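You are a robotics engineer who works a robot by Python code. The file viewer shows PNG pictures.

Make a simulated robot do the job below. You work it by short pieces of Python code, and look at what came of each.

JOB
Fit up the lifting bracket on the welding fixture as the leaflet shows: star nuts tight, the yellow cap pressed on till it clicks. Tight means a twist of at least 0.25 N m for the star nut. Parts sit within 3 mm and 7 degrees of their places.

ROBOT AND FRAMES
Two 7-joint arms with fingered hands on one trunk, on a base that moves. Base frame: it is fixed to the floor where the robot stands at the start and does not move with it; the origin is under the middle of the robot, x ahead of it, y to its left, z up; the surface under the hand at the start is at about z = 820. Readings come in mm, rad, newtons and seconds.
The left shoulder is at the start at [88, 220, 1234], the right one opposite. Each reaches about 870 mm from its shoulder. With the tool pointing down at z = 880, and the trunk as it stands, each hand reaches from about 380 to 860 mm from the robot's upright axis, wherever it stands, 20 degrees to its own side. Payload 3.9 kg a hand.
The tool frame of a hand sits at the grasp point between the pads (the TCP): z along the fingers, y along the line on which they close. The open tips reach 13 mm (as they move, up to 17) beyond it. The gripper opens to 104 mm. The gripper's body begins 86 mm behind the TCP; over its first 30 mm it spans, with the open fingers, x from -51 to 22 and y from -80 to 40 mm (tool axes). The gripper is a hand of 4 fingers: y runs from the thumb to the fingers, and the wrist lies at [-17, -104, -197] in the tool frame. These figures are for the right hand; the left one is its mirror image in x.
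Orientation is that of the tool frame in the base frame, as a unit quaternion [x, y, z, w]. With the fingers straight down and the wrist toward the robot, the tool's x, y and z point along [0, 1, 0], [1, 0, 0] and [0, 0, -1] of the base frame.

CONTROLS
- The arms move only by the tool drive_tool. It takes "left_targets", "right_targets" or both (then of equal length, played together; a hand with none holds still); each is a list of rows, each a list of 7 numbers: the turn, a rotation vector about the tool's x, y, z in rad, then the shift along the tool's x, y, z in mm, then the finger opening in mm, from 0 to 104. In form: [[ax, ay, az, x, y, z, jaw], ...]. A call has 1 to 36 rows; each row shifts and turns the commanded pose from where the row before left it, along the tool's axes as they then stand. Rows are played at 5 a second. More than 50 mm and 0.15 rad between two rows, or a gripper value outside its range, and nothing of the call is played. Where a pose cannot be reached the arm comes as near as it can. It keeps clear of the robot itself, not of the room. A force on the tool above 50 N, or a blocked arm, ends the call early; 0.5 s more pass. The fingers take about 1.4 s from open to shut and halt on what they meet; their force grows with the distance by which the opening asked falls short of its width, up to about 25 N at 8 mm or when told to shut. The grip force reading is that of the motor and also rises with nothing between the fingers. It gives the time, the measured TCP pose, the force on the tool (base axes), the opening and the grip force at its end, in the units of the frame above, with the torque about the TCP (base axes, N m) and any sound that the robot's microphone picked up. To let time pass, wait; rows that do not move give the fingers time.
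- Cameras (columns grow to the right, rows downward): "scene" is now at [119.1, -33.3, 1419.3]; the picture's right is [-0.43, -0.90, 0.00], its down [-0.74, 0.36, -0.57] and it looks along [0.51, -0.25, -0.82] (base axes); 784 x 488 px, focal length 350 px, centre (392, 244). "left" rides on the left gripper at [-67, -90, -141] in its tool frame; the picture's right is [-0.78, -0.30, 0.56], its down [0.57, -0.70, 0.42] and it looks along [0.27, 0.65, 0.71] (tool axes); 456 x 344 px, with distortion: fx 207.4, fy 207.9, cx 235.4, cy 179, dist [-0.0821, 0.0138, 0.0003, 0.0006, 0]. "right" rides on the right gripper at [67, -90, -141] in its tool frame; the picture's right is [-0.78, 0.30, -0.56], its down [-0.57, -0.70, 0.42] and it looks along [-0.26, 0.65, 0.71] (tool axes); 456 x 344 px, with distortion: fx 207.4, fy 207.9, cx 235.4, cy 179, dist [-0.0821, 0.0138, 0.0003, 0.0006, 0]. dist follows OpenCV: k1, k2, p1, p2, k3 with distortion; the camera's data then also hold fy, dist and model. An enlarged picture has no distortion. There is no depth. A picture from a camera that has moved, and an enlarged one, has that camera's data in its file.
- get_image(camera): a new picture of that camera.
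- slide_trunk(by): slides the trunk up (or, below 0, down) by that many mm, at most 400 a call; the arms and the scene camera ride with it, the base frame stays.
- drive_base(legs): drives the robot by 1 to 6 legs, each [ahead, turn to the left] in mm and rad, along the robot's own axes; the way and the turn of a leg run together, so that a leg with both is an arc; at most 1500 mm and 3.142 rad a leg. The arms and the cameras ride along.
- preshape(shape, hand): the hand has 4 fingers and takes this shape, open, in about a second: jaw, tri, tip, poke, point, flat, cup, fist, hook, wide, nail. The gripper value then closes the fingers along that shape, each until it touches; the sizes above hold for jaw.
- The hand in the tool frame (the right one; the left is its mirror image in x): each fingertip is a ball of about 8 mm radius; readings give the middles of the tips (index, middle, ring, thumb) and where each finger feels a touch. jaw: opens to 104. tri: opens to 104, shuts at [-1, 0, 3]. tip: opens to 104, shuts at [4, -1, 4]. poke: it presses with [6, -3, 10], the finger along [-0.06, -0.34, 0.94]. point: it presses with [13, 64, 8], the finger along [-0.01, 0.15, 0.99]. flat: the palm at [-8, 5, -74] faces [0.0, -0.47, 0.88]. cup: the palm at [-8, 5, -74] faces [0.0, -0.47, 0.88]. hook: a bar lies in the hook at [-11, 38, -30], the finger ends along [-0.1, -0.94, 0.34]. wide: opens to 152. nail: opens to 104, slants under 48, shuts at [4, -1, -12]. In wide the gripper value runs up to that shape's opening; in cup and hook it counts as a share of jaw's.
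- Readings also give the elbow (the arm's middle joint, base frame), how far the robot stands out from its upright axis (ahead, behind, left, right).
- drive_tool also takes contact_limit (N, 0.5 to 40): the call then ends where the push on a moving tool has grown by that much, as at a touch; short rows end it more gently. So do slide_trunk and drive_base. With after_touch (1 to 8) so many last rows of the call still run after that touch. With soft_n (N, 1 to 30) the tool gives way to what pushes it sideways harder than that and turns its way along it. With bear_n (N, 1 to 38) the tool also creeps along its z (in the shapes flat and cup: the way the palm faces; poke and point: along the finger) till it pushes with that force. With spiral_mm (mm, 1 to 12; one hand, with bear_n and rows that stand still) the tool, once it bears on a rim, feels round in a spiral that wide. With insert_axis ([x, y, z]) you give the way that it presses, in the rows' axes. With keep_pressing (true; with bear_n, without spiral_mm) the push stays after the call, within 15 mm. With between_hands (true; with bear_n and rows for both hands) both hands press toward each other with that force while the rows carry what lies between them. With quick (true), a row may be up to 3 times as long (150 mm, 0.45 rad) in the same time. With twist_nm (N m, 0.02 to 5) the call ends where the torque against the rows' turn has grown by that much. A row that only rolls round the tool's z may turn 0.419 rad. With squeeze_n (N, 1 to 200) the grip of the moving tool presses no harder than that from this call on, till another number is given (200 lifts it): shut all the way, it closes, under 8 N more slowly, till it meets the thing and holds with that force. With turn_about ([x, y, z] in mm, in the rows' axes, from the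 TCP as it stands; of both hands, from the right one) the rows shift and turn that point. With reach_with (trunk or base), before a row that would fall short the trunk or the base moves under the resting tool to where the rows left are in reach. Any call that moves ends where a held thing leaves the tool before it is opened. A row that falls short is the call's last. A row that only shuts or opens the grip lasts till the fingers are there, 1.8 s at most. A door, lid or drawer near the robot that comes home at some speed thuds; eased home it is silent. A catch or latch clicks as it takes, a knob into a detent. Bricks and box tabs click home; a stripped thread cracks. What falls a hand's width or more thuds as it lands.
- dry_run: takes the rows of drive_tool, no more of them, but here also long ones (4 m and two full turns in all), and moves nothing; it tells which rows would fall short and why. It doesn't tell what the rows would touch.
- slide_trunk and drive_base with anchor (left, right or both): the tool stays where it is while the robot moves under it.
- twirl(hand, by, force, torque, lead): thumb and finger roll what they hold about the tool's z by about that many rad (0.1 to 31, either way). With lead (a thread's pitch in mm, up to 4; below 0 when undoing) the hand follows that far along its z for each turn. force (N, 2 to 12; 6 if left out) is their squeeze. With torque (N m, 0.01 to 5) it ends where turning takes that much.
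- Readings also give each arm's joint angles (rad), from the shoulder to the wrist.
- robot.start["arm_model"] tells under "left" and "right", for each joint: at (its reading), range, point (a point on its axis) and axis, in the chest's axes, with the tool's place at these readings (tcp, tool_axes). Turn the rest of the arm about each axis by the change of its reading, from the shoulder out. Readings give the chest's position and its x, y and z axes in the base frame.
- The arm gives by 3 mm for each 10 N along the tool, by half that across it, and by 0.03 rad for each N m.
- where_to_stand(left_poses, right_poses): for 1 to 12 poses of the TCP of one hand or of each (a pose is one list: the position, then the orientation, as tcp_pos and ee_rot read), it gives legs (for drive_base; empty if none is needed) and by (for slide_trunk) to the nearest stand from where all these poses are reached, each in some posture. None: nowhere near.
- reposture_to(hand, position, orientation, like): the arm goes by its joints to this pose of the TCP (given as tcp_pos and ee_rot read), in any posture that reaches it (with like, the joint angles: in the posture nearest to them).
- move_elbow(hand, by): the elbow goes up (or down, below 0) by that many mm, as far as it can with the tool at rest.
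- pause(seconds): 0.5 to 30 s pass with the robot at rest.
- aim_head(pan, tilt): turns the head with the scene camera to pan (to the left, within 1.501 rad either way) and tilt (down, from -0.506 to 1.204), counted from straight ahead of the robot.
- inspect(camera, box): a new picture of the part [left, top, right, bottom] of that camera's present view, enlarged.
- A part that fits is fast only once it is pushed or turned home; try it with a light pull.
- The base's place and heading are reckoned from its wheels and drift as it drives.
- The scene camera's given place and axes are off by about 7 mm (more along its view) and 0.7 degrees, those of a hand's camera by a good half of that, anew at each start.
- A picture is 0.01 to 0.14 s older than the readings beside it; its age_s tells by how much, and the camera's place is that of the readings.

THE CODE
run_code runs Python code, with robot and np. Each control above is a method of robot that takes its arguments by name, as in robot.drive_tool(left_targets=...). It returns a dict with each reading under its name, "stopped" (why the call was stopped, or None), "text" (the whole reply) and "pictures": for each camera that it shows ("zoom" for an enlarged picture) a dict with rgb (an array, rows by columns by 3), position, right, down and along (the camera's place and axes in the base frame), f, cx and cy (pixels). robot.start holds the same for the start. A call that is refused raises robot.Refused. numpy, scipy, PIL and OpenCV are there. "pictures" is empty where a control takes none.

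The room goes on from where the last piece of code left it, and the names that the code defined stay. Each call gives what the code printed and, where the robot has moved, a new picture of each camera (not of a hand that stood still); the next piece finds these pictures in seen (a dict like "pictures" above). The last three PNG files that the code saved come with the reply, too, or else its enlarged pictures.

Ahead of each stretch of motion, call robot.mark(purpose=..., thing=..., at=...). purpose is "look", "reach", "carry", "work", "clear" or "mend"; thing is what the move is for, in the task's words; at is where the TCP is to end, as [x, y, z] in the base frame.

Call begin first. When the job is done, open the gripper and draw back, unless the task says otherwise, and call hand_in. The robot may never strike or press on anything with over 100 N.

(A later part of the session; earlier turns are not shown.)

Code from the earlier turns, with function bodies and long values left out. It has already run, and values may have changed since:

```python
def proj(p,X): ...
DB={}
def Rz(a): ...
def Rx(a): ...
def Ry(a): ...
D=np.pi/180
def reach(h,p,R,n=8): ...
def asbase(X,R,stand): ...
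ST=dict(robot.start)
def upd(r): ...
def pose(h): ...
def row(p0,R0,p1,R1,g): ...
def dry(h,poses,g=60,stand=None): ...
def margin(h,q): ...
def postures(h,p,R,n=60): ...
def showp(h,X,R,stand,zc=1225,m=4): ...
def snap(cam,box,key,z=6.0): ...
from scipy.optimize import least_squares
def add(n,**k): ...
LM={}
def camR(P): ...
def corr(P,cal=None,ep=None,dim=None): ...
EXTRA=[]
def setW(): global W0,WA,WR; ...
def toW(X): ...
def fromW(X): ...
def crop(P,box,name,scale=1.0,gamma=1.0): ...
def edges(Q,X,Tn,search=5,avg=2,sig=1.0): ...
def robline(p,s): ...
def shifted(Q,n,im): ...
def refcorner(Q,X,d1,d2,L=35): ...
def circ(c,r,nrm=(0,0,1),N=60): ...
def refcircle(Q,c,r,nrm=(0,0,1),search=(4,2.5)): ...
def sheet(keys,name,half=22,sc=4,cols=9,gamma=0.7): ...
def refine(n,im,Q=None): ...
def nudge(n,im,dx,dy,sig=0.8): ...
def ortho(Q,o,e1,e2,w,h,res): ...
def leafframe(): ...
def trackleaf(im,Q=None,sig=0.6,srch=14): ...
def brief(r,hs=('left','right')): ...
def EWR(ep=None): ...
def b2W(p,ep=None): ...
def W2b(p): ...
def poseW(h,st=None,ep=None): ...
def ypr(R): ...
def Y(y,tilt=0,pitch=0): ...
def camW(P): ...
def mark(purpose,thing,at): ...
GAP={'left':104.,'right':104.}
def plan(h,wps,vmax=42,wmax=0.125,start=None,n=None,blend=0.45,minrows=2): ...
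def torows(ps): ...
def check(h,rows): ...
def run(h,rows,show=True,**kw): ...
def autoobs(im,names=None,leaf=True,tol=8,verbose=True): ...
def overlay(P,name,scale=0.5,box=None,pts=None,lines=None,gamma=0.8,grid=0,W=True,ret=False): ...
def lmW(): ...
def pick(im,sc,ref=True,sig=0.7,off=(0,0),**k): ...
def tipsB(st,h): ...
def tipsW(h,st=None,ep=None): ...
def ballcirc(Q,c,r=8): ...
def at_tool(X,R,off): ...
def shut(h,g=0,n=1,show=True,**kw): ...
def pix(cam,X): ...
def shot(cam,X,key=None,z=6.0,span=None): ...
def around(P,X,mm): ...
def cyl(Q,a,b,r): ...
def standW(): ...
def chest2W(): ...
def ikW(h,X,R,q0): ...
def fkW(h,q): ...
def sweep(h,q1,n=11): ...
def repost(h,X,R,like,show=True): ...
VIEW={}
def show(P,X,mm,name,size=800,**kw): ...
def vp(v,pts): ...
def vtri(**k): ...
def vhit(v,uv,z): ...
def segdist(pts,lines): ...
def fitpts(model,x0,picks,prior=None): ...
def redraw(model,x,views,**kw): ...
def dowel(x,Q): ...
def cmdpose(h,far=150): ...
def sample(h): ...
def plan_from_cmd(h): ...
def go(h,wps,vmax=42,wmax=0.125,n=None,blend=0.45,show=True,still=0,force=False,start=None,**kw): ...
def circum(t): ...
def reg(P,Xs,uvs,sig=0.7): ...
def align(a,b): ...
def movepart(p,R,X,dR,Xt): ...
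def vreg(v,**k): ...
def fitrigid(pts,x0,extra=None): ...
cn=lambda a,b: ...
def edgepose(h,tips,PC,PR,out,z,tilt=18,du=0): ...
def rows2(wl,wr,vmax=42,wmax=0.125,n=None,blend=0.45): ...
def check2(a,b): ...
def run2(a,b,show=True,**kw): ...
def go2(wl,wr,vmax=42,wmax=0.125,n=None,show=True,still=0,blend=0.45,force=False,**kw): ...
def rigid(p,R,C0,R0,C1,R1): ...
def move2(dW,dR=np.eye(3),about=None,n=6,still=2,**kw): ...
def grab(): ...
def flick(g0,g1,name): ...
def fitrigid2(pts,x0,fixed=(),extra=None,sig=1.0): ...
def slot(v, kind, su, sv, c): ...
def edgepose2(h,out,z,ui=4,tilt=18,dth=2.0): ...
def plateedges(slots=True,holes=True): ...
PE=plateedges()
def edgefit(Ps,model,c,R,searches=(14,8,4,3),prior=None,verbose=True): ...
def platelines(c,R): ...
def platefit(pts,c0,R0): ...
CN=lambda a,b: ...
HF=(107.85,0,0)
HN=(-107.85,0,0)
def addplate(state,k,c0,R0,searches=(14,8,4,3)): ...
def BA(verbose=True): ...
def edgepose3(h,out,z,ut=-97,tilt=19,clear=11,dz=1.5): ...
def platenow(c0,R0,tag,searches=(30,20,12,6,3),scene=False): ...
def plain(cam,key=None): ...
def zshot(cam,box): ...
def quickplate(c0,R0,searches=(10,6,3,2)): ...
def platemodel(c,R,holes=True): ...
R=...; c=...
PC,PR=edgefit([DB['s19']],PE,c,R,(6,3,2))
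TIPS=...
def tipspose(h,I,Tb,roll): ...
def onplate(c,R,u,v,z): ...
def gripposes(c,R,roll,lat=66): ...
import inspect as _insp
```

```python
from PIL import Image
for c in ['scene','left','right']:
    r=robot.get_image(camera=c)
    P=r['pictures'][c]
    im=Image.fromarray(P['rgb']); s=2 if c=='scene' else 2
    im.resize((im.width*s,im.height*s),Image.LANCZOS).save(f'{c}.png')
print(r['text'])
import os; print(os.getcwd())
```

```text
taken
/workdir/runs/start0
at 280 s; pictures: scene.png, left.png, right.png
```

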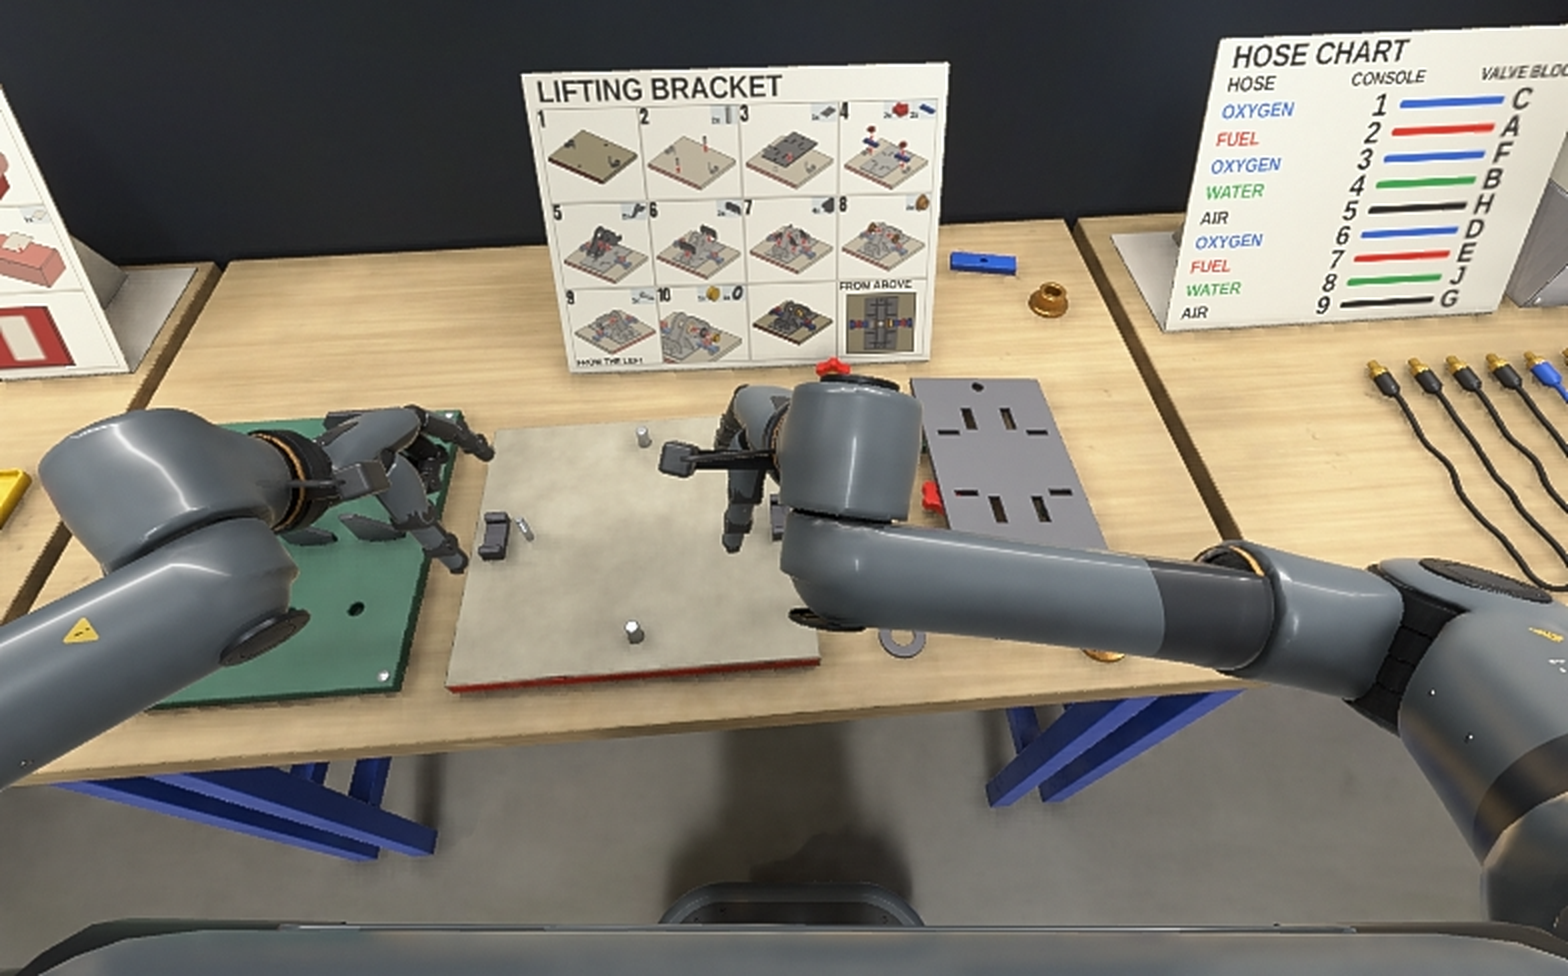

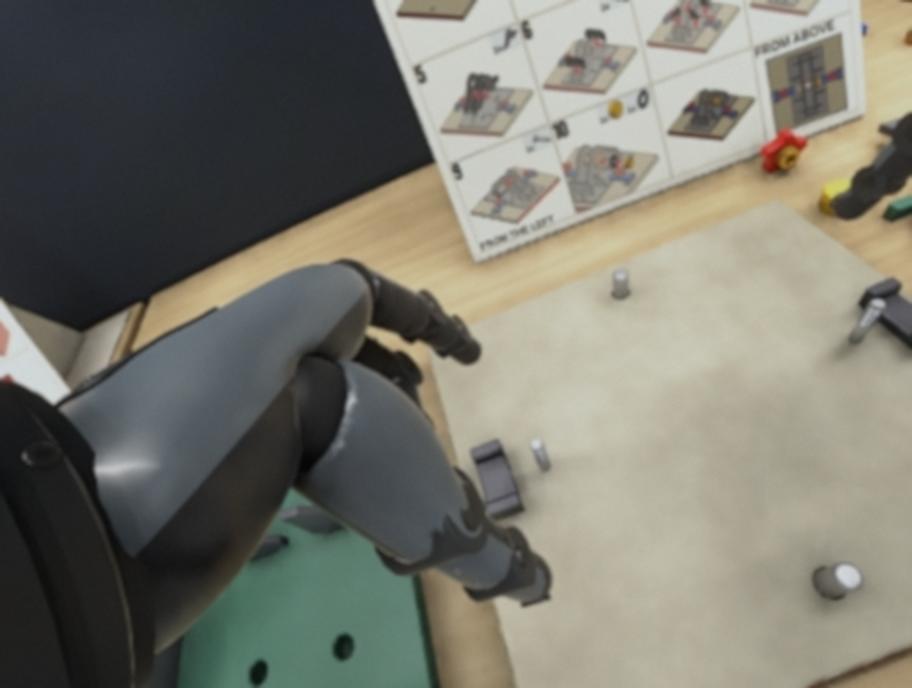

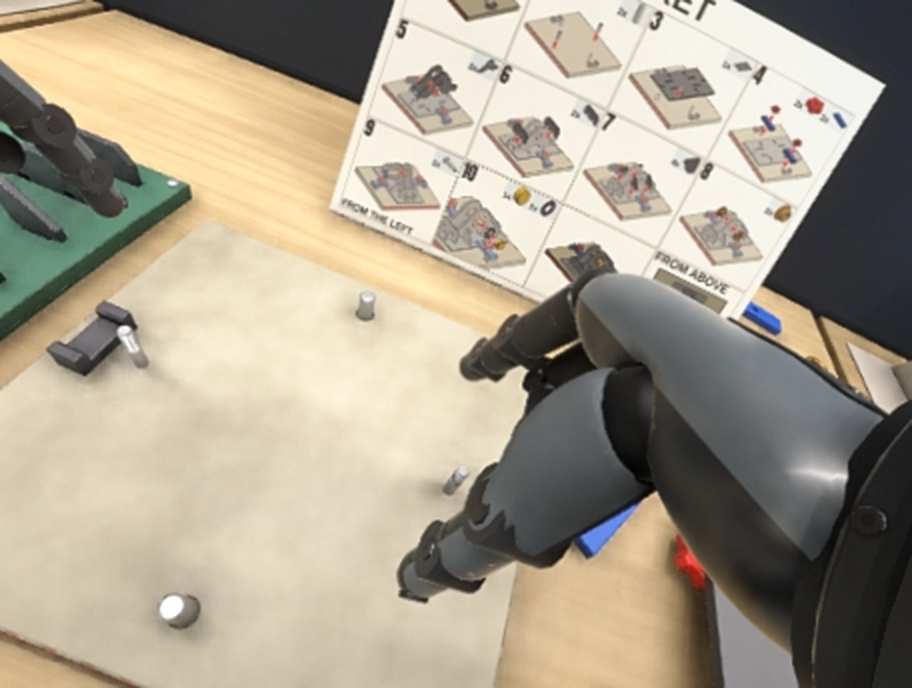

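```python
np.set_printoptions(precision=2,suppress=True)
import dis
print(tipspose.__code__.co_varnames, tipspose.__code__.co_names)
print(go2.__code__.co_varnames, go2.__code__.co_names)
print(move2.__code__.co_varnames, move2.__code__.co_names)
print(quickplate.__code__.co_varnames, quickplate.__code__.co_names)
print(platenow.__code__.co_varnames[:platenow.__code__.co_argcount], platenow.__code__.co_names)
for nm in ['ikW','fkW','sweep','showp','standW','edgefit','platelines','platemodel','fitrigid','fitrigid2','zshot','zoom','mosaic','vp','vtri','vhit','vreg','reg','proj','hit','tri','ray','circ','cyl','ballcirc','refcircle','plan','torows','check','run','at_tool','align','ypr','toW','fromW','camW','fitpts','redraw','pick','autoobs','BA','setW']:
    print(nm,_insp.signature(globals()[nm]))
for u in (-103,-2):
    print(u,'L bottom edge',onplate(PC,PR,u,75,-8),'R',onplate(PC,PR,u,-75,-8), 'z=0:',onplate(PC,PR,u,75,0))
I=np.array([52,-287,830.]);Tb=np.array([-49,-287,845.])
p,R=tipspose('left',I,Tb,20); print(p,R,p+R@TIPS['left'][0],p+R@TIPS['left'][3])
print(tipsW('left'))
print(ST['left'] if 'left' in ST else ST.keys())
```

```text
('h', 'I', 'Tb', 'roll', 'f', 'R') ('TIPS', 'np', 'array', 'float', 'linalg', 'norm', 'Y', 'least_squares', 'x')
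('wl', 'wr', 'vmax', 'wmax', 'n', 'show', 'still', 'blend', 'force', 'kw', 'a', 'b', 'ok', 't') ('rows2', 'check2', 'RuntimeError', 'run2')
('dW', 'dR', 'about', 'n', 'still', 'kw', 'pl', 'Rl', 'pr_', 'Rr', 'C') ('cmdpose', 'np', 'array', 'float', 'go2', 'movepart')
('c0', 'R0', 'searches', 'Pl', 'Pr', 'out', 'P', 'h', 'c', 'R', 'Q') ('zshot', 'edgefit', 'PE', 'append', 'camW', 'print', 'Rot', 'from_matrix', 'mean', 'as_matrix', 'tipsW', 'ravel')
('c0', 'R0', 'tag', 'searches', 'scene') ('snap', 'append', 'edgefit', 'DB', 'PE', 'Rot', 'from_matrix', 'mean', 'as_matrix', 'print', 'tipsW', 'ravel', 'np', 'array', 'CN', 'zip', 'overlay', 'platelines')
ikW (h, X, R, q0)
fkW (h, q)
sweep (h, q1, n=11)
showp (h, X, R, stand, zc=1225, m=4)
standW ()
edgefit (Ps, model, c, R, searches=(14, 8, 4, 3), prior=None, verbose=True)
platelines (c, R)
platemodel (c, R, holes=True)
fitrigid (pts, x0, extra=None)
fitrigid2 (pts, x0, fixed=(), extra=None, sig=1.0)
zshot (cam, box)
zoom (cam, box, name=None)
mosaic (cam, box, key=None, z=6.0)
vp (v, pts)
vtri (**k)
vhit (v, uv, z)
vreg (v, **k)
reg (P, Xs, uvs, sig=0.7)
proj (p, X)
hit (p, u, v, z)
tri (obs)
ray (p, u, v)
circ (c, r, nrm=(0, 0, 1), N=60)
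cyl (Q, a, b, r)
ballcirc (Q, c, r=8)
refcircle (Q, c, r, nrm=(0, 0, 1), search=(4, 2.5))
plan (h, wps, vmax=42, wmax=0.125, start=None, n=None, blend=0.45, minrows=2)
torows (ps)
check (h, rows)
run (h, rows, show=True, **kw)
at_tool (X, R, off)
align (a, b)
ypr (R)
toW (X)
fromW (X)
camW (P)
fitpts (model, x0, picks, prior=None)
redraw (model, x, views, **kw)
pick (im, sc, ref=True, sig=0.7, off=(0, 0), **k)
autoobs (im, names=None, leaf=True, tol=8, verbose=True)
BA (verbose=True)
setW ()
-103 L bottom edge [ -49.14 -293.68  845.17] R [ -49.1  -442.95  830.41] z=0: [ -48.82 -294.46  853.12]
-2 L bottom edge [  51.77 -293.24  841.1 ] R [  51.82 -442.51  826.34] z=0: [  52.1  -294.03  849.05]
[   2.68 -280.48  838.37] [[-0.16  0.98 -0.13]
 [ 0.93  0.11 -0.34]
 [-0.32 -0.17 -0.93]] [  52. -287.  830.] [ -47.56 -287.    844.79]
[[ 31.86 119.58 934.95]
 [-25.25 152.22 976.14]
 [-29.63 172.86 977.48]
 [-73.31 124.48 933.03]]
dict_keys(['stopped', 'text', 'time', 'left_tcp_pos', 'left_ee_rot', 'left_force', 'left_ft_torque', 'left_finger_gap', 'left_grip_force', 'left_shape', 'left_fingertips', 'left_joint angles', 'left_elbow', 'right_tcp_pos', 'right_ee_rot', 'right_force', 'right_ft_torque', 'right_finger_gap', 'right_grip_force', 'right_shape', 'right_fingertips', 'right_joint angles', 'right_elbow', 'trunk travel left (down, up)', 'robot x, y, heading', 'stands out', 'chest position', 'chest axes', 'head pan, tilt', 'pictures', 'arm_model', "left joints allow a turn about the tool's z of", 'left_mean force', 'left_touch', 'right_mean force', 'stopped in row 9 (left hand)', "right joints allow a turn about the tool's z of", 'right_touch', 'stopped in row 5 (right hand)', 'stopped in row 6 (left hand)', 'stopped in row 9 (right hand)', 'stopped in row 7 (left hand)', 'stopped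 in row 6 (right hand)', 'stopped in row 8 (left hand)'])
at 280 s; pictures: none, as the robot has not moved
```

```python
A={}
A['left']=tipspose('left',np.array([52,-285.7+3,830.2]),np.array([-49,-285.7+3,846.]),20)
A['right']=tipspose('right',np.array([52,-458.5-3,830.0]),np.array([-49,-451-3,830.0]),24)
for h in A: print(h,A[h][0],ypr(A[h][1]))
mark('reach','base plate',(A['left'][0]+A['right'][0])/2)
r=robot.slide_trunk(by=100); upd(r); brief(r)
up=np.array([0,0,42.])
wl=[(np.array([0,-150,1000.]),A['left'][1],85),(A['left'][0]+up+[0,4,0],A['left'][1],85)]
wr=[(np.array([0,-360,1000.]),A['right'][1],85),(A['right'][0]+up+[0,-4,0],A['right'][1],85)]
a,b=rows2(wl,wr)
print(len(a),check2(a,b))
print(check2(*rows2(wl+[(A['left'][0],A['left'][1],85)],wr+[(A['right'][0],A['right'][1],85)])))
```

```text
left [   2.74 -276.18  838.95] [ 10.   -18.63  11.  ]
right [   1.63 -464.36  830.56] [-11.37  24.04   2.23]
t 281.4 stopped: None
left W [ -20.18  130.34 1034.5 ] yaw/tilt [  3.29 -17.4    0.2 ] F [-0.08 -0.35  0.7 ] T [ 0.03 -0.02  0.01] gap 89.0 grip 0.1
   tips [[-11.4, 51.3, 3.6], [10.6, -4.1, -46.1], [30.1, -7.3, -53.6], [-0.2, -53.4, 2.8]] q [-0.45, 1.361, -0.058, 2.456, 0.637, -0.815, 1.199]
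right W [ -18.35  -95.09 1035.3 ] yaw/tilt [-2.91 17.67  0.55] F [ 0.02 -1.17  0.  ] T [-0.02 -0.02  0.  ] gap 91.6 grip 0.0
   tips [[10.7, 41.3, 6.8], [-11.3, -2.0, -57.2], [-30.2, -5.0, -64.1], [0.8, -40.7, 5.3]] q [0.684, 0.672, -1.164, 2.227, 0.269, -1.396, 1.604]
13 (True, 'every row is in reach\nleft fingertips at the last pose, as now bent (base frame): [[435.0, -507.0, 872.0], [399.0, -459.0, 921.0], [401.0, -439.0, 923.0], [337.0, -471.0, 888.0]]\nright fingertips at the last pose, as now bent (base frame): [[360.0, -676.0, 869.0], [300.0, -693.0, 920.0], [287.0, -709.0, 918.0], [283.0, -642.0, 869.0]]')
(True, 'every row is in reach\nleft fingertips at the last pose, as now bent (base frame): [[433.0, -510.0, 830.0], [397.0, -463.0, 879.0], [399.0, -442.0, 881.0], [335.0, -474.0, 846.0]]\nright fingertips at the last pose, as now bent (base frame): [[361.0, -672.0, 827.0], [301.0, -689.0, 878.0], [288.0, -705.0, 877.0], [285.0, -638.0, 827.0]]')
at 281 s; pictures: scene, right, left
```

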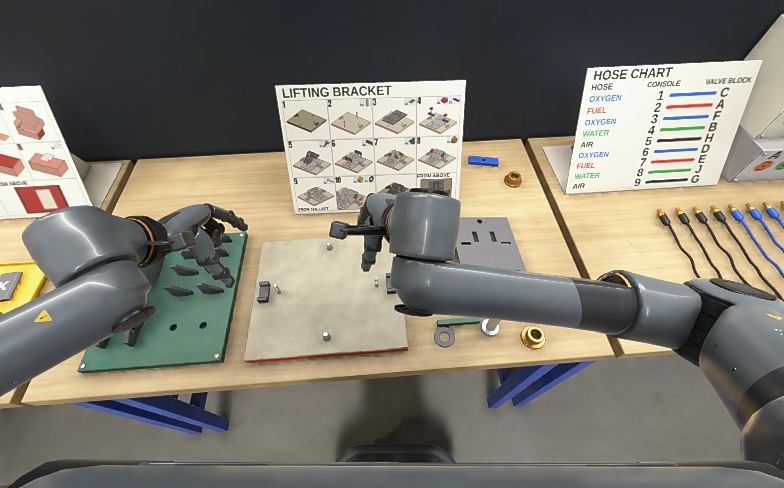

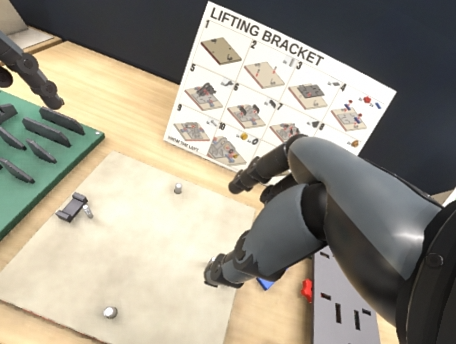

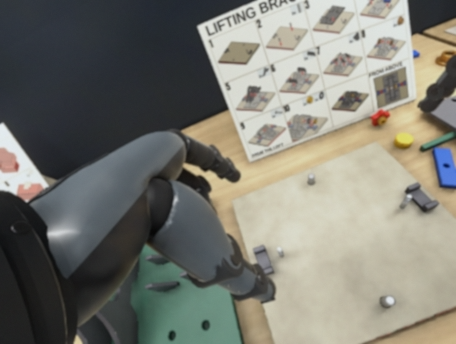

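```python
print(r['text'])
print(tipsW('right'),tipsW('left'))
```

```text
time: 281.4
left_tcp_pos: [509.9, -97.9, 1034.5]
left_ee_rot: [0.797, 0.584, -0.123, 0.088]
left_force: [-0.2, -0.3, 0.7]
left_ft_torque: [0.02, -0.03, 0.01]
left_finger_gap: 89.0
left_grip_force: 0.1
left_shape: tip
left_fingertips: [[-11.4, 51.3, 3.6], [10.6, -4.1, -46.1], [30.1, -7.3, -53.6], [-0.2, -53.4, 2.8]]
left_joint angles: [-0.45, 1.361, -0.058, 2.456, 0.637, -0.815, 1.199]
left_elbow: [231.7, 285.4, 1263.6]
right_tcp_pos: [431.6, -309.3, 1035.3]
right_ee_rot: [0.827, 0.541, 0.126, -0.088]
right_force: [-0.4, -1.1, 0.0]
right_ft_torque: [-0.02, -0.01, 0.0]
right_finger_gap: 91.6
right_grip_force: 0.0
right_shape: tip
right_fingertips: [[10.7, 41.3, 6.8], [-11.3, -2.0, -57.2], [-30.2, -5.0, -64.1], [0.8, -40.7, 5.3]]
right_joint angles: [0.684, 0.672, -1.164, 2.227, 0.269, -1.396, 1.604]
right_elbow: [82.4, -598.5, 1149.9]
trunk travel left (down, up): [-774.0, 166.0]
robot x, y, heading: [-6.3, -160.7, -0.442]
stands out: [511.0, 237.0, 581.0, 425.0]
chest position: [-7.5, -157.3, 1321.4]
chest axes: [[0.9046, -0.4262, -0.0003], [0.4262, 0.9046, -0.0002], [0.0003, 0.0001, 1.0]]
head pan, tilt: [0.002, 0.965]
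[[  23.46  -84.82 1031.69]
 [ -21.22 -123.12 1086.39]
 [ -25.17 -143.05 1087.25]
 [ -58.93  -90.77 1030.87]] [[  31.71  121.29 1034.3 ]
 [ -25.48  153.98 1075.33]
 [ -29.84  174.62 1076.67]
 [ -73.45  126.31 1032.07]]
at 281 s; pictures: none, as the robot has not moved
```

```python
for h in ('left','right'):
    P=plain(h)
    T=tipsW(h)
    Q=camW(P)
    print(h,proj(Q,T))
    im=Image.fromarray(seen[h]['rgb']).resize((456*2,344*2),Image.LANCZOS)
    from PIL import ImageDraw
    d=ImageDraw.Draw(im)
    for u,v in np.array(proj(Q,T)).reshape(-1,2):
        d.ellipse([2*u-6,2*v-6,2*u+6,2*v+6],outline=(255,0,0))
    im.save(h+'.png')
```

```text
left [[230.65 175.47]
 [187.46 218.42]
 [160.1  233.67]
 [259.93 288.45]]
right [[235.75 184.67]
 [295.36 210.29]
 [322.04 225.31]
 [215.3  269.15]]
at 281 s; pictures: left.png, right.png
```

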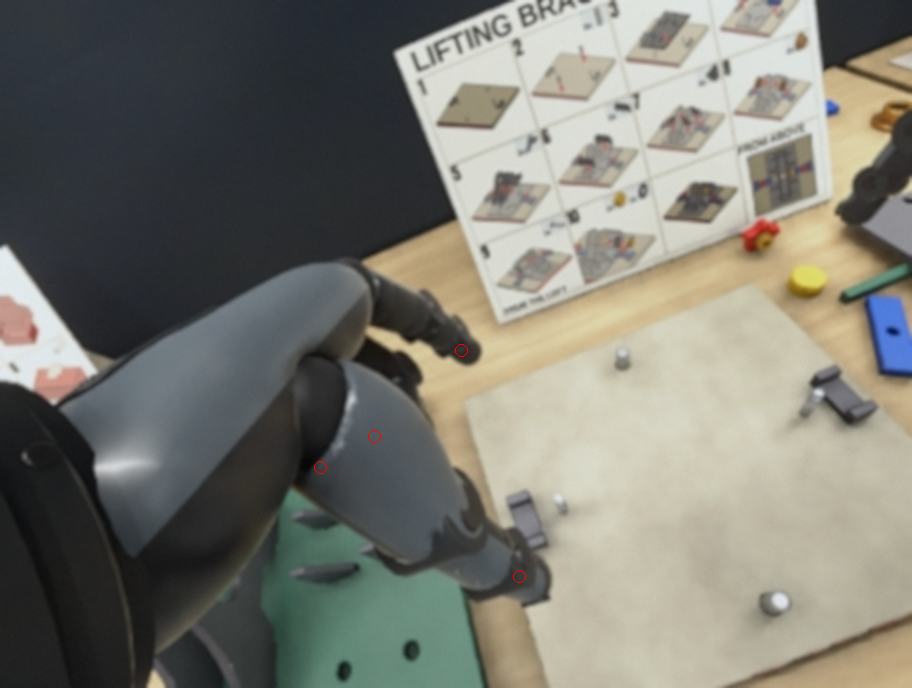

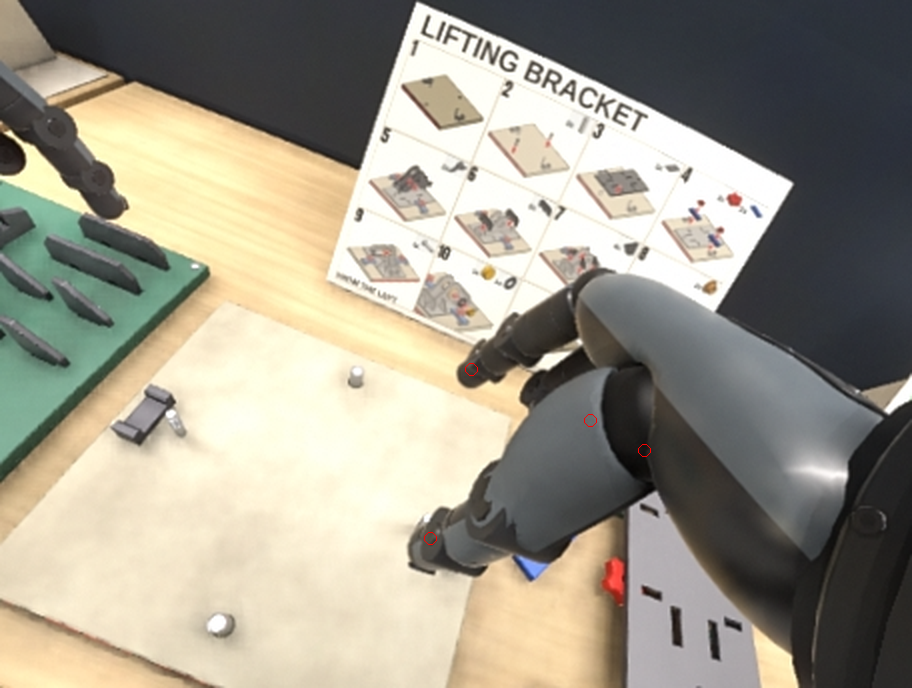

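```python
r=robot.pause(seconds=0.5); upd(r); brief(r)
print(r['text'][:1200])
```

```text
t 281.9 stopped: None
left W [ -20.81  129.46 1033.8 ] yaw/tilt [  3.29 -17.4    0.2 ] F [-0.88  0.63  0.6 ] T [ 0.02 -0.    0.03] gap 89.0 grip 0.0
   tips [[-11.4, 51.3, 3.6], [10.6, -4.1, -46.1], [30.1, -7.3, -53.6], [-0.2, -53.4, 2.8]] q [-0.452, 1.363, -0.054, 2.457, 0.641, -0.815, 1.199]
right W [ -18.76  -95.14 1035.7 ] yaw/tilt [-2.99 17.87  0.44] F [0.51 0.62 0.5 ] T [-0.05  0.   -0.05] gap 93.1 grip 0.1
   tips [[10.9, 46.8, 6.0], [-11.1, -3.8, -47.9], [-30.7, -7.0, -56.0], [-0.1, -53.2, 3.1]] q [0.684, 0.672, -1.164, 2.227, 0.267, -1.398, 1.604]
   >> left_mean force: [-0.18, 0.03, -0.21]
   >> right_mean force: [-0.32, -0.09, -0.09]
time: 281.9
left_tcp_pos: [509.0, -98.5, 1033.8]
left_ee_rot: [0.797, 0.584, -0.123, 0.088]
left_force: [-0.6, 0.9, 0.6]
left_mean force: [-0.18, 0.03, -0.21]
left_ft_torque: [0.02, -0.01, 0.03]
left_finger_gap: 89.0
left_grip_force: 0.0
left_shape: tip
left_fingertips: [[-11.4, 51.3, 3.6], [10.6, -4.1, -46.1], [30.1, -7.3, -53.6], [-0.2, -53.4, 2.8]]
left_joint angles: [-0.452, 1.363, -0.054, 2.457, 0.641, -0.815, 1.199]
left_elbow: [228.3, 286.4, 1262.6]
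right_tcp_pos: [431.2, -309.2, 1035.7]
right_ee_rot: [0.827, 0.54, 0.128, -0.088]
right_force: [0.7, 0.4, 0.5]
right_mean force: [-0.32, -0.09, -0.09]
right_ft_torque: [-0.05, 0.02, -0.05]
right_finger_gap: 93.1
right_grip_force: 0.1
right_shape: tip
right_fingertips: [[10.9, 46.8, 6.0], [-11.1, -3.8, -47.9], [-30.7, -7.0, -56.0], [-0.1, -53.2, 3.1]]
right_joint angles: [0.684, 0.672, -1.164, 2.227, 0.267, -1.398, 1.604]
right_elbow: [82.4, -598.5, 1149.9]
trunk travel left (down, up): [-774.0, 166.0]
robot x, y, heading: [-6.3, -160.7, -0.442]
stands out: [517.0, 237.0, 581.0, 425.0]
chest position: [-7.8, -157.3, 1321.4]
chest axes: [[0.9046, -0.4262, -0.0001], [0.4262, 0.9046, -0.0001], [0.0001, 0.0001, 1.0]]
head pan, tilt: [
at 282 s; pictures: scene
```

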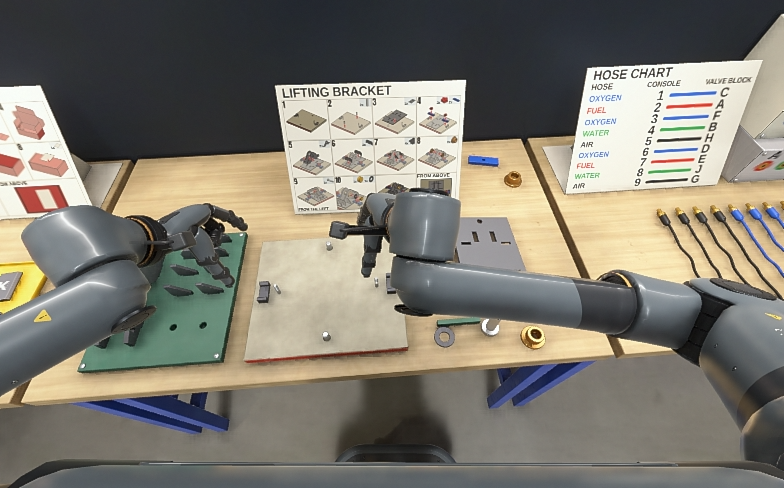

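```python
r=go2(wl,wr); 
print(r['left_fingertips'],r['right_fingertips'])
c,R=quickplate(PC,PR)[:2]
```

```text
t 285.0 stopped: None
left W [   5.59 -272.23  879.5 ] yaw/tilt [  9.89 -18.58  10.61] F [-0.76  0.89 -0.4 ] T [ 0.01  0.   -0.02] gap 85.5 grip 0.0
   tips [[-11.2, 48.6, 4.2], [10.6, -4.1, -46.1], [30.1, -7.3, -53.6], [0.3, -51.5, 2.8]] q [0.571, 0.225, -1.182, 1.548, 0.133, -1.222, 1.691]
right W [   1.99 -468.7   872.4 ] yaw/tilt [-10.96  24.13   2.05] F [0.41 0.9  0.  ] T [0. 0. 0.] gap 88.8 grip 0.1
   tips [[10.6, 49.9, 4.8], [-10.6, -4.4, -46.4], [-30.3, -7.7, -54.3], [0.2, -50.8, 2.5]] q [0.178, 1.332, -0.918, 1.815, 0.611, -0.255, 1.253]
   >> left joints allow a turn about the tool's z of: [2.618, -0.873]
   >> right joints allow a turn about the tool's z of: [2.618, -6.283]
[[-11.2, 48.6, 4.2], [10.6, -4.1, -46.1], [30.1, -7.3, -53.6], [0.3, -51.5, 2.8]] [[10.6, 49.9, 4.8], [-10.6, -4.4, -46.4], [-30.3, -7.7, -54.3], [0.2, -50.8, 2.5]]
n 278 inl 0.98 c [  54.45 -367.69  840.14] ypr [0.26 2.44 5.62]
    cam in plate frame [-110.77   93.86  195.52]
n 268 inl 1.00 c [  53.39 -368.3   840.3 ] ypr [0.08 2.34 5.62]
    cam in plate frame [-138.71  -62.31  195.54]
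    left tips in plate frame [  -0.5    91.82   21.57 -100.67   93.29   32.42]
    right tips in plate frame [  -2.35  -94.56   39.88 -103.27  -87.17   36.07]
at 285 s; pictures: scene, right, left, 1790_zoom.png, 1791_zoom.png
```

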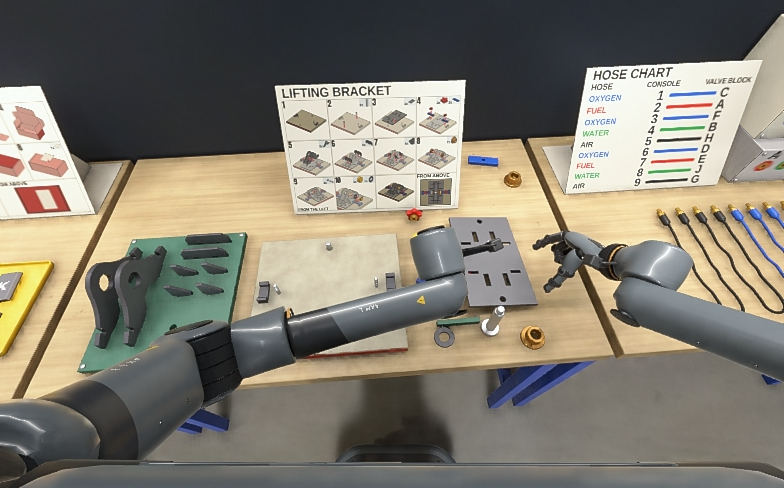

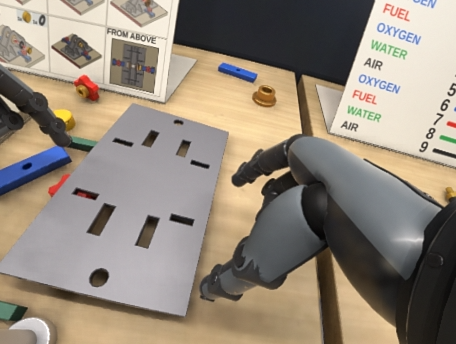

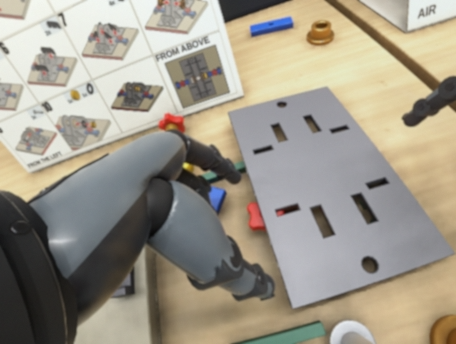

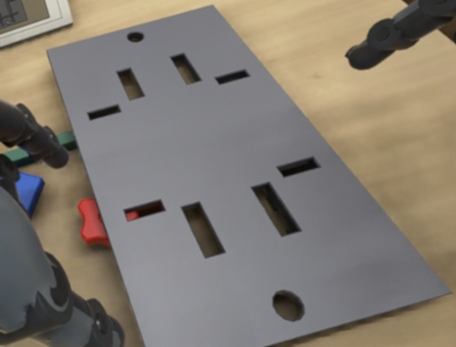

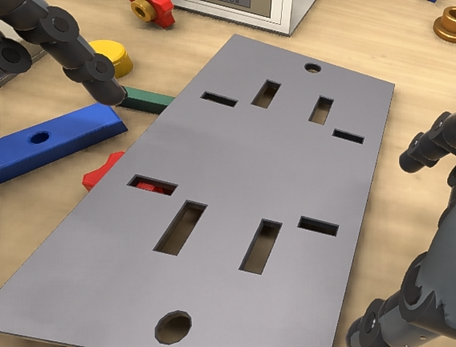

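```python
PC=np.array([54,-368.2,840.8])
A['left']=tipspose('left',np.array([52,-285.2+3,830.5]),np.array([-49,-285.2+3,845.5]),20)
A['right']=tipspose('right',np.array([52,-458-3,830.0]),np.array([-49,-450.5-3,830.0]),24)
mark('reach','base plate',(A['left'][0]+A['right'][0])/2)
r=go2([(A['left'][0]+[0,3,14],A['left'][1],85),(A['left'][0],A['left'][1],85)],[(A['right'][0]+[0,-3,14],A['right'][1],85),(A['right'][0],A['right'][1],85)],n=6,still=2,contact_limit=8)
print(tipsW('left')[[0,3]],tipsW('right')[[0,3]])
c,R=quickplate(PC,PR)[:2]
```

```text
t 287.6 stopped: None
left W [   1.49 -274.96  838.3 ] yaw/tilt [  9.96 -18.77  10.93] F [0.78 0.19 0.7 ] T [ 0.01 -0.01 -0.03] gap 85.5 grip 0.0
   tips [[-11.2, 48.6, 4.2], [10.6, -4.1, -46.1], [30.1, -7.3, -53.6], [0.3, -51.5, 2.8]] q [0.555, 0.197, -1.23, 1.428, 0.096, -1.115, 1.733]
right W [   2.95 -462.77  832.1 ] yaw/tilt [-10.96  24.13   2.05] F [-0.11  0.28  0.3 ] T [-0.01  0.02  0.  ] gap 88.8 grip 0.0
   tips [[10.6, 49.9, 4.8], [-10.6, -4.4, -46.4], [-30.3, -7.7, -54.3], [0.2, -50.8, 2.5]] q [0.168, 1.204, -0.929, 1.695, 0.562, -0.236, 1.218]
   >> left_mean force: [-0.08, -0.31, -0.11]
   >> right_mean force: [0.09, 0.08, -0.36]
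   >> left joints allow a turn about the tool's z of: [2.269, -0.873]
   >> right joints allow a turn about the tool's z of: [3.142, -1.745]
[[  50.28 -281.52  829.27]
 [ -49.28 -281.29  844.85]] [[  54.09 -460.08  830.42]
 [ -46.9  -452.65  831.56]]
n 221 inl 0.95 c [  53.96 -369.16  841.24] ypr [0.18 2.63 5.63]
    cam in plate frame [-112.94   88.18  153.69]
n 264 inl 0.94 c [  53.04 -369.79  840.6 ] ypr [0.13 2.57 5.71]
    cam in plate frame [-136.34  -60.22  153.87]
    left tips in plate frame [  -2.45   86.37  -20.4  -102.61   87.95   -9.46]
    right tips in plate frame [   0.81  -91.2    -1.46 -100.1   -83.88   -5.65]
at 288 s; pictures: scene, right, left, 1807_zoom.png, 1808_zoom.png
```

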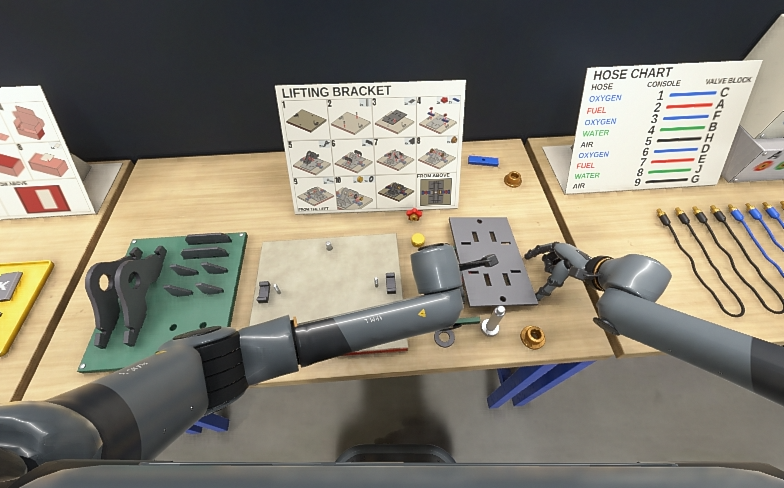

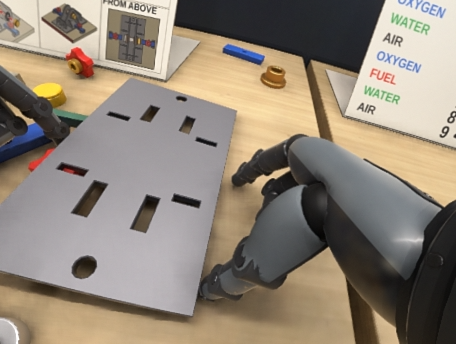

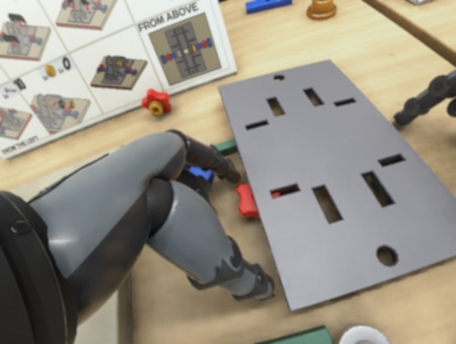

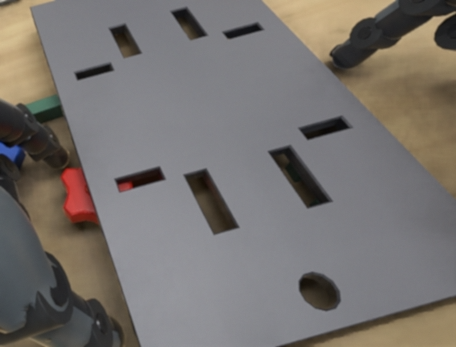

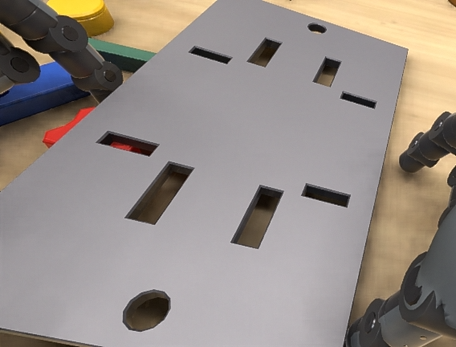

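```python
mark('work','base plate',[2,-370,835])
r=move2([0,0,0],n=4,still=2,between_hands=True,bear_n=17,squeeze_n=15)
print(r['text'][-700:])
c,R=quickplate(PC,PR)[:2]
```

```text
t 289.3 stopped: None
left W [   4.28 -285.13  837.9 ] yaw/tilt [  9.8  -18.34  10.69] F [-2.09 18.46  3.9 ] T [-0.11 -0.06 -0.27] gap 87.3 grip 0.1
   tips [[-11.3, 48.7, 4.9], [10.6, -4.1, -46.1], [30.1, -7.3, -53.6], [3.7, -52.5, 2.9]] q [0.572, 0.157, -1.23, 1.379, 0.096, -1.117, 1.731]
right W [   3.28 -452.38  833.6 ] yaw/tilt [-11.39  23.16   2.13] F [ -0.37 -14.8    0.8 ] T [-0.05  0.07  0.12] gap 87.1 grip 3.2
   tips [[10.6, 46.1, 4.7], [-10.5, -3.2, -52.8], [-30.7, -7.5, -60.3], [-7.5, -47.7, 3.4]] q [0.143, 1.18, -0.892, 1.721, 0.515, -0.295, 1.236]
   >> left_mean force: [3.15, 10.67, 2.36]
   >> left_touch: [[-13.6, 51.1, 0.0], -, -, [-1.8, -53.2, 3.7]]
   >> right_mean force: [-3.82, -9.39, 1.28]
   >> right_touch: [[15.5, 47.2, 9.1], -, -, [-1.8, -48.5, 5.2]]
   >> left joints allow a turn about the tool's z of: [2.094, -0.698]
   >> right joints allow a turn about the tool's z of: [2.793, -1.92]
ht_shape: tip
right_fingertips: [[10.6, 46.1, 4.7], [-10.5, -3.2, -52.8], [-30.7, -7.5, -60.3], [-7.5, -47.7, 3.4]]
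right_touch: [[15.5, 47.2, 9.1], -, -, [-1.8, -48.5, 5.2]]
right_joint angles: [0.143, 1.18, -0.892, 1.721, 0.515, -0.295, 1.236]
right_elbow: [-104.0, -645.6, 1194.2]
left joints allow a turn about the tool's z of: [2.094, -0.698]
right joints allow a turn about the tool's z of: [2.793, -1.92]
trunk travel left (down, up): [-774.0, 166.0]
robot x, y, heading: [-6.4, -160.7, -0.442]
stands out: [567.0, 237.0, 298.0, 552.0]
chest position: [-8.6, -156.1, 1322.0]
chest axes: [[0.9047, -0.426, 0.001], [0.426, 0.9047, -0.0005], [-0.0007, 0.0009, 1.0]]
head pan, tilt: [0.002, 0.965]
n 225 inl 0.98 c [  53.97 -369.2   841.25] ypr [0.01 2.61 5.71]
    cam in plate frame [-111.79   76.81  153.92]
n 266 inl 0.97 c [  54.46 -369.78  840.24] ypr [-0.06  2.33  5.69]
    cam in plate frame [-135.97  -46.49  154.72]
    left tips in plate frame [  -0.6    75.86  -20.11 -102.32   80.44   -9.92]
    right tips in plate frame [ -3.1  -80.43  -1.02 -98.39 -80.81  -7.86]
at 289 s; pictures: scene, right, left, 1836_zoom.png, 1837_zoom.png
```

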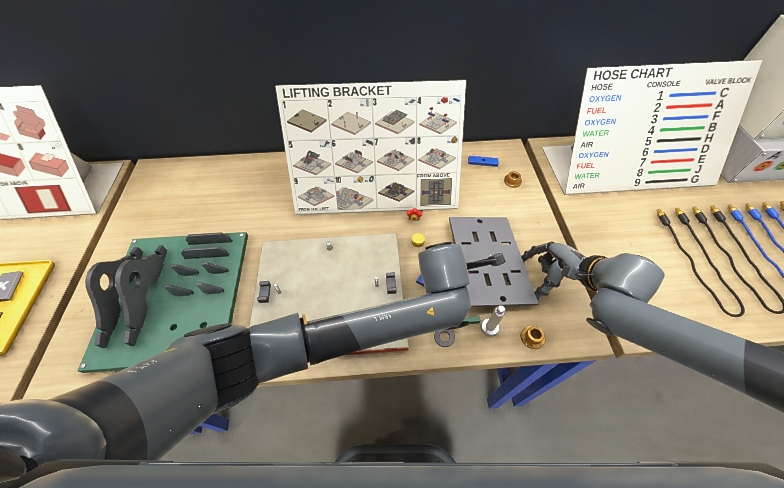

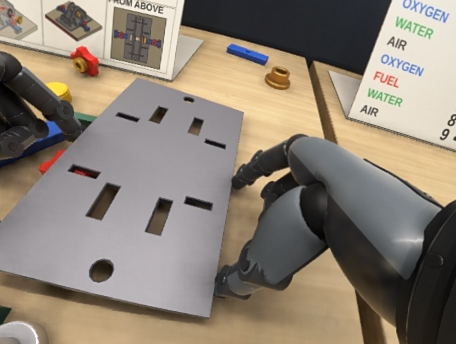

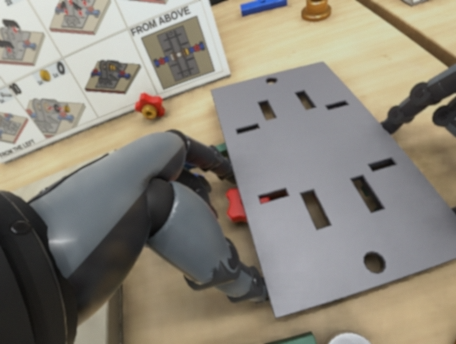

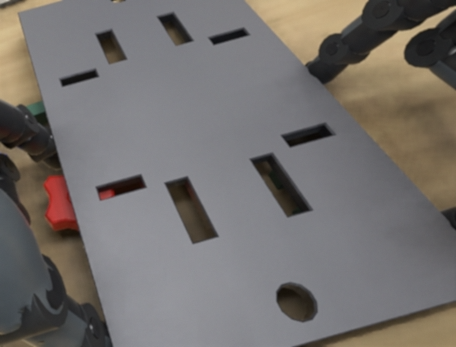

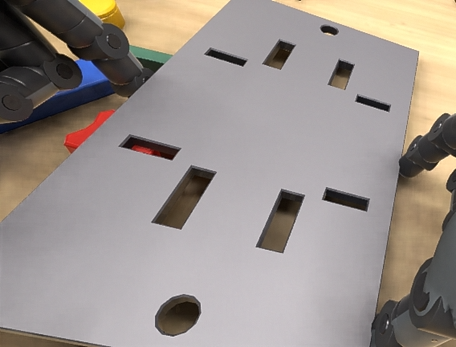

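```python
def tm(pR,dR,about_tool,shift=(0,0,0)):
    p,R=pR[:2]; a=np.array(about_tool,float); X=p+R@a; R2=dR@R
    return (X+np.array(shift,float)-R2@a,R2)
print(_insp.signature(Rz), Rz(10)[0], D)
cl=cmdpose('left'); cr=cmdpose('right')
print(cl[0],cr[0])
for h,c_ in (('left',cl),('right',cr)): print(h,c_[0]+c_[1]@TIPS[h][0],c_[0]+c_[1]@TIPS[h][3])
```

```text
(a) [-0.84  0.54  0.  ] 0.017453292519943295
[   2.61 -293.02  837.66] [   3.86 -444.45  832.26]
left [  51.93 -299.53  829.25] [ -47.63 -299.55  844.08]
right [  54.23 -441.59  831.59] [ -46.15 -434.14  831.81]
at 289 s; pictures: scene
```

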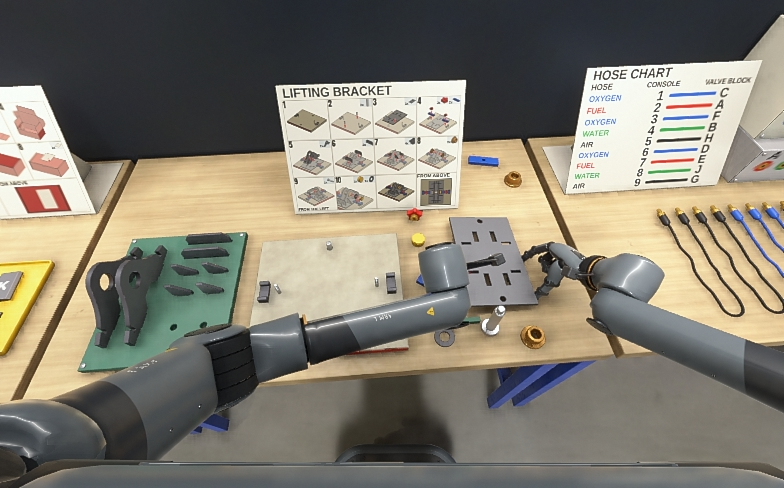

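```python
mark('work','base plate',[2,-370,845])
L1=tm(cl,Rz(3.5*D),TIPS['left'][3]); L2=tm(L1,Ry(3.5*D),TIPS['left'][0])
R1=tm(cr,Rz(-6*D),TIPS['right'][3]); R2=tm(R1,Ry(14*D),TIPS['right'][0])
Lm=tm(L1,Ry(0.8*D),TIPS['left'][0]); Rm=tm(R1,Ry(3*D),TIPS['right'][0])
r=go2([(*Lm,85),(*L2,85)],[(*Rm,85),(*R2,85)],n=8,still=2,between_hands=True,bear_n=17,squeeze_n=1)
c,R=quickplate(PC+[0,0,3],Ry(6*D)@Rx(2*D),(16,10,6,3,2))[:2]
```

```text
t 290.7 stopped: stopped in row 5 (right hand): the held thing left the tool; the commanded pose is now the measured one
left W [   5.44 -285.66  838.9 ] yaw/tilt [ 11.33 -17.84  10.63] F [0.34 7.83 1.1 ] T [-0.04 -0.14 -0.4 ] gap 84.9 grip 1.2
   tips [[-10.5, 48.1, 4.6], [10.9, -3.6, -49.7], [30.7, -6.6, -57.6], [7.7, -50.1, 2.5]] q [0.567, 0.147, -1.223, 1.375, 0.084, -1.141, 1.747]
right W [   1.5 -458.4  831.8] yaw/tilt [-16.26  22.03   5.2 ] F [ 1.73 -8.22 -2.5 ] T [-0.07 -0.34  0.48] gap 84.5 grip 0.1
   tips [[11.1, 50.2, 3.8], [-11.4, -3.8, -46.0], [-30.0, -5.6, -54.1], [-4.4, -49.2, 2.3]] q [0.138, 1.176, -0.873, 1.738, 0.527, -0.382, 1.274]
   >> left_touch: [[-10.8, 51.8, 5.4], -, -, [1.7, -51.0, 3.2]]
   >> right_touch: [[7.0, 56.3, 10.5], -, -, [2.2, -51.7, 4.5]]
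   >> left joints allow a turn about the tool's z of: [2.269, -0.698]
   >> right joints allow a turn about the tool's z of: [2.793, -1.92]
   >> stopped in row 5 (right hand): the held thing left the tool; the commanded pose is now the measured one
n 221 inl 0.99 c [  54.35 -369.77  841.85] ypr [-0.64  2.87  5.4 ]
    cam in plate frame [-111.83   71.58  154.58]
n 247 inl 0.95 c [  54.78 -369.72  838.74] ypr [-0.88  2.57  5.33]
    cam in plate frame [-127.95  -47.59  156.56]
    left tips in plate frame [  -1.37   77.99  -18.38 -100.82   81.66   -9.76]
    right tips in plate frame [   0.12  -90.43   -3.63 -100.11  -81.78   -5.27]
at 291 s; pictures: scene, right, 1866_zoom.png, 1867_zoom.png
```

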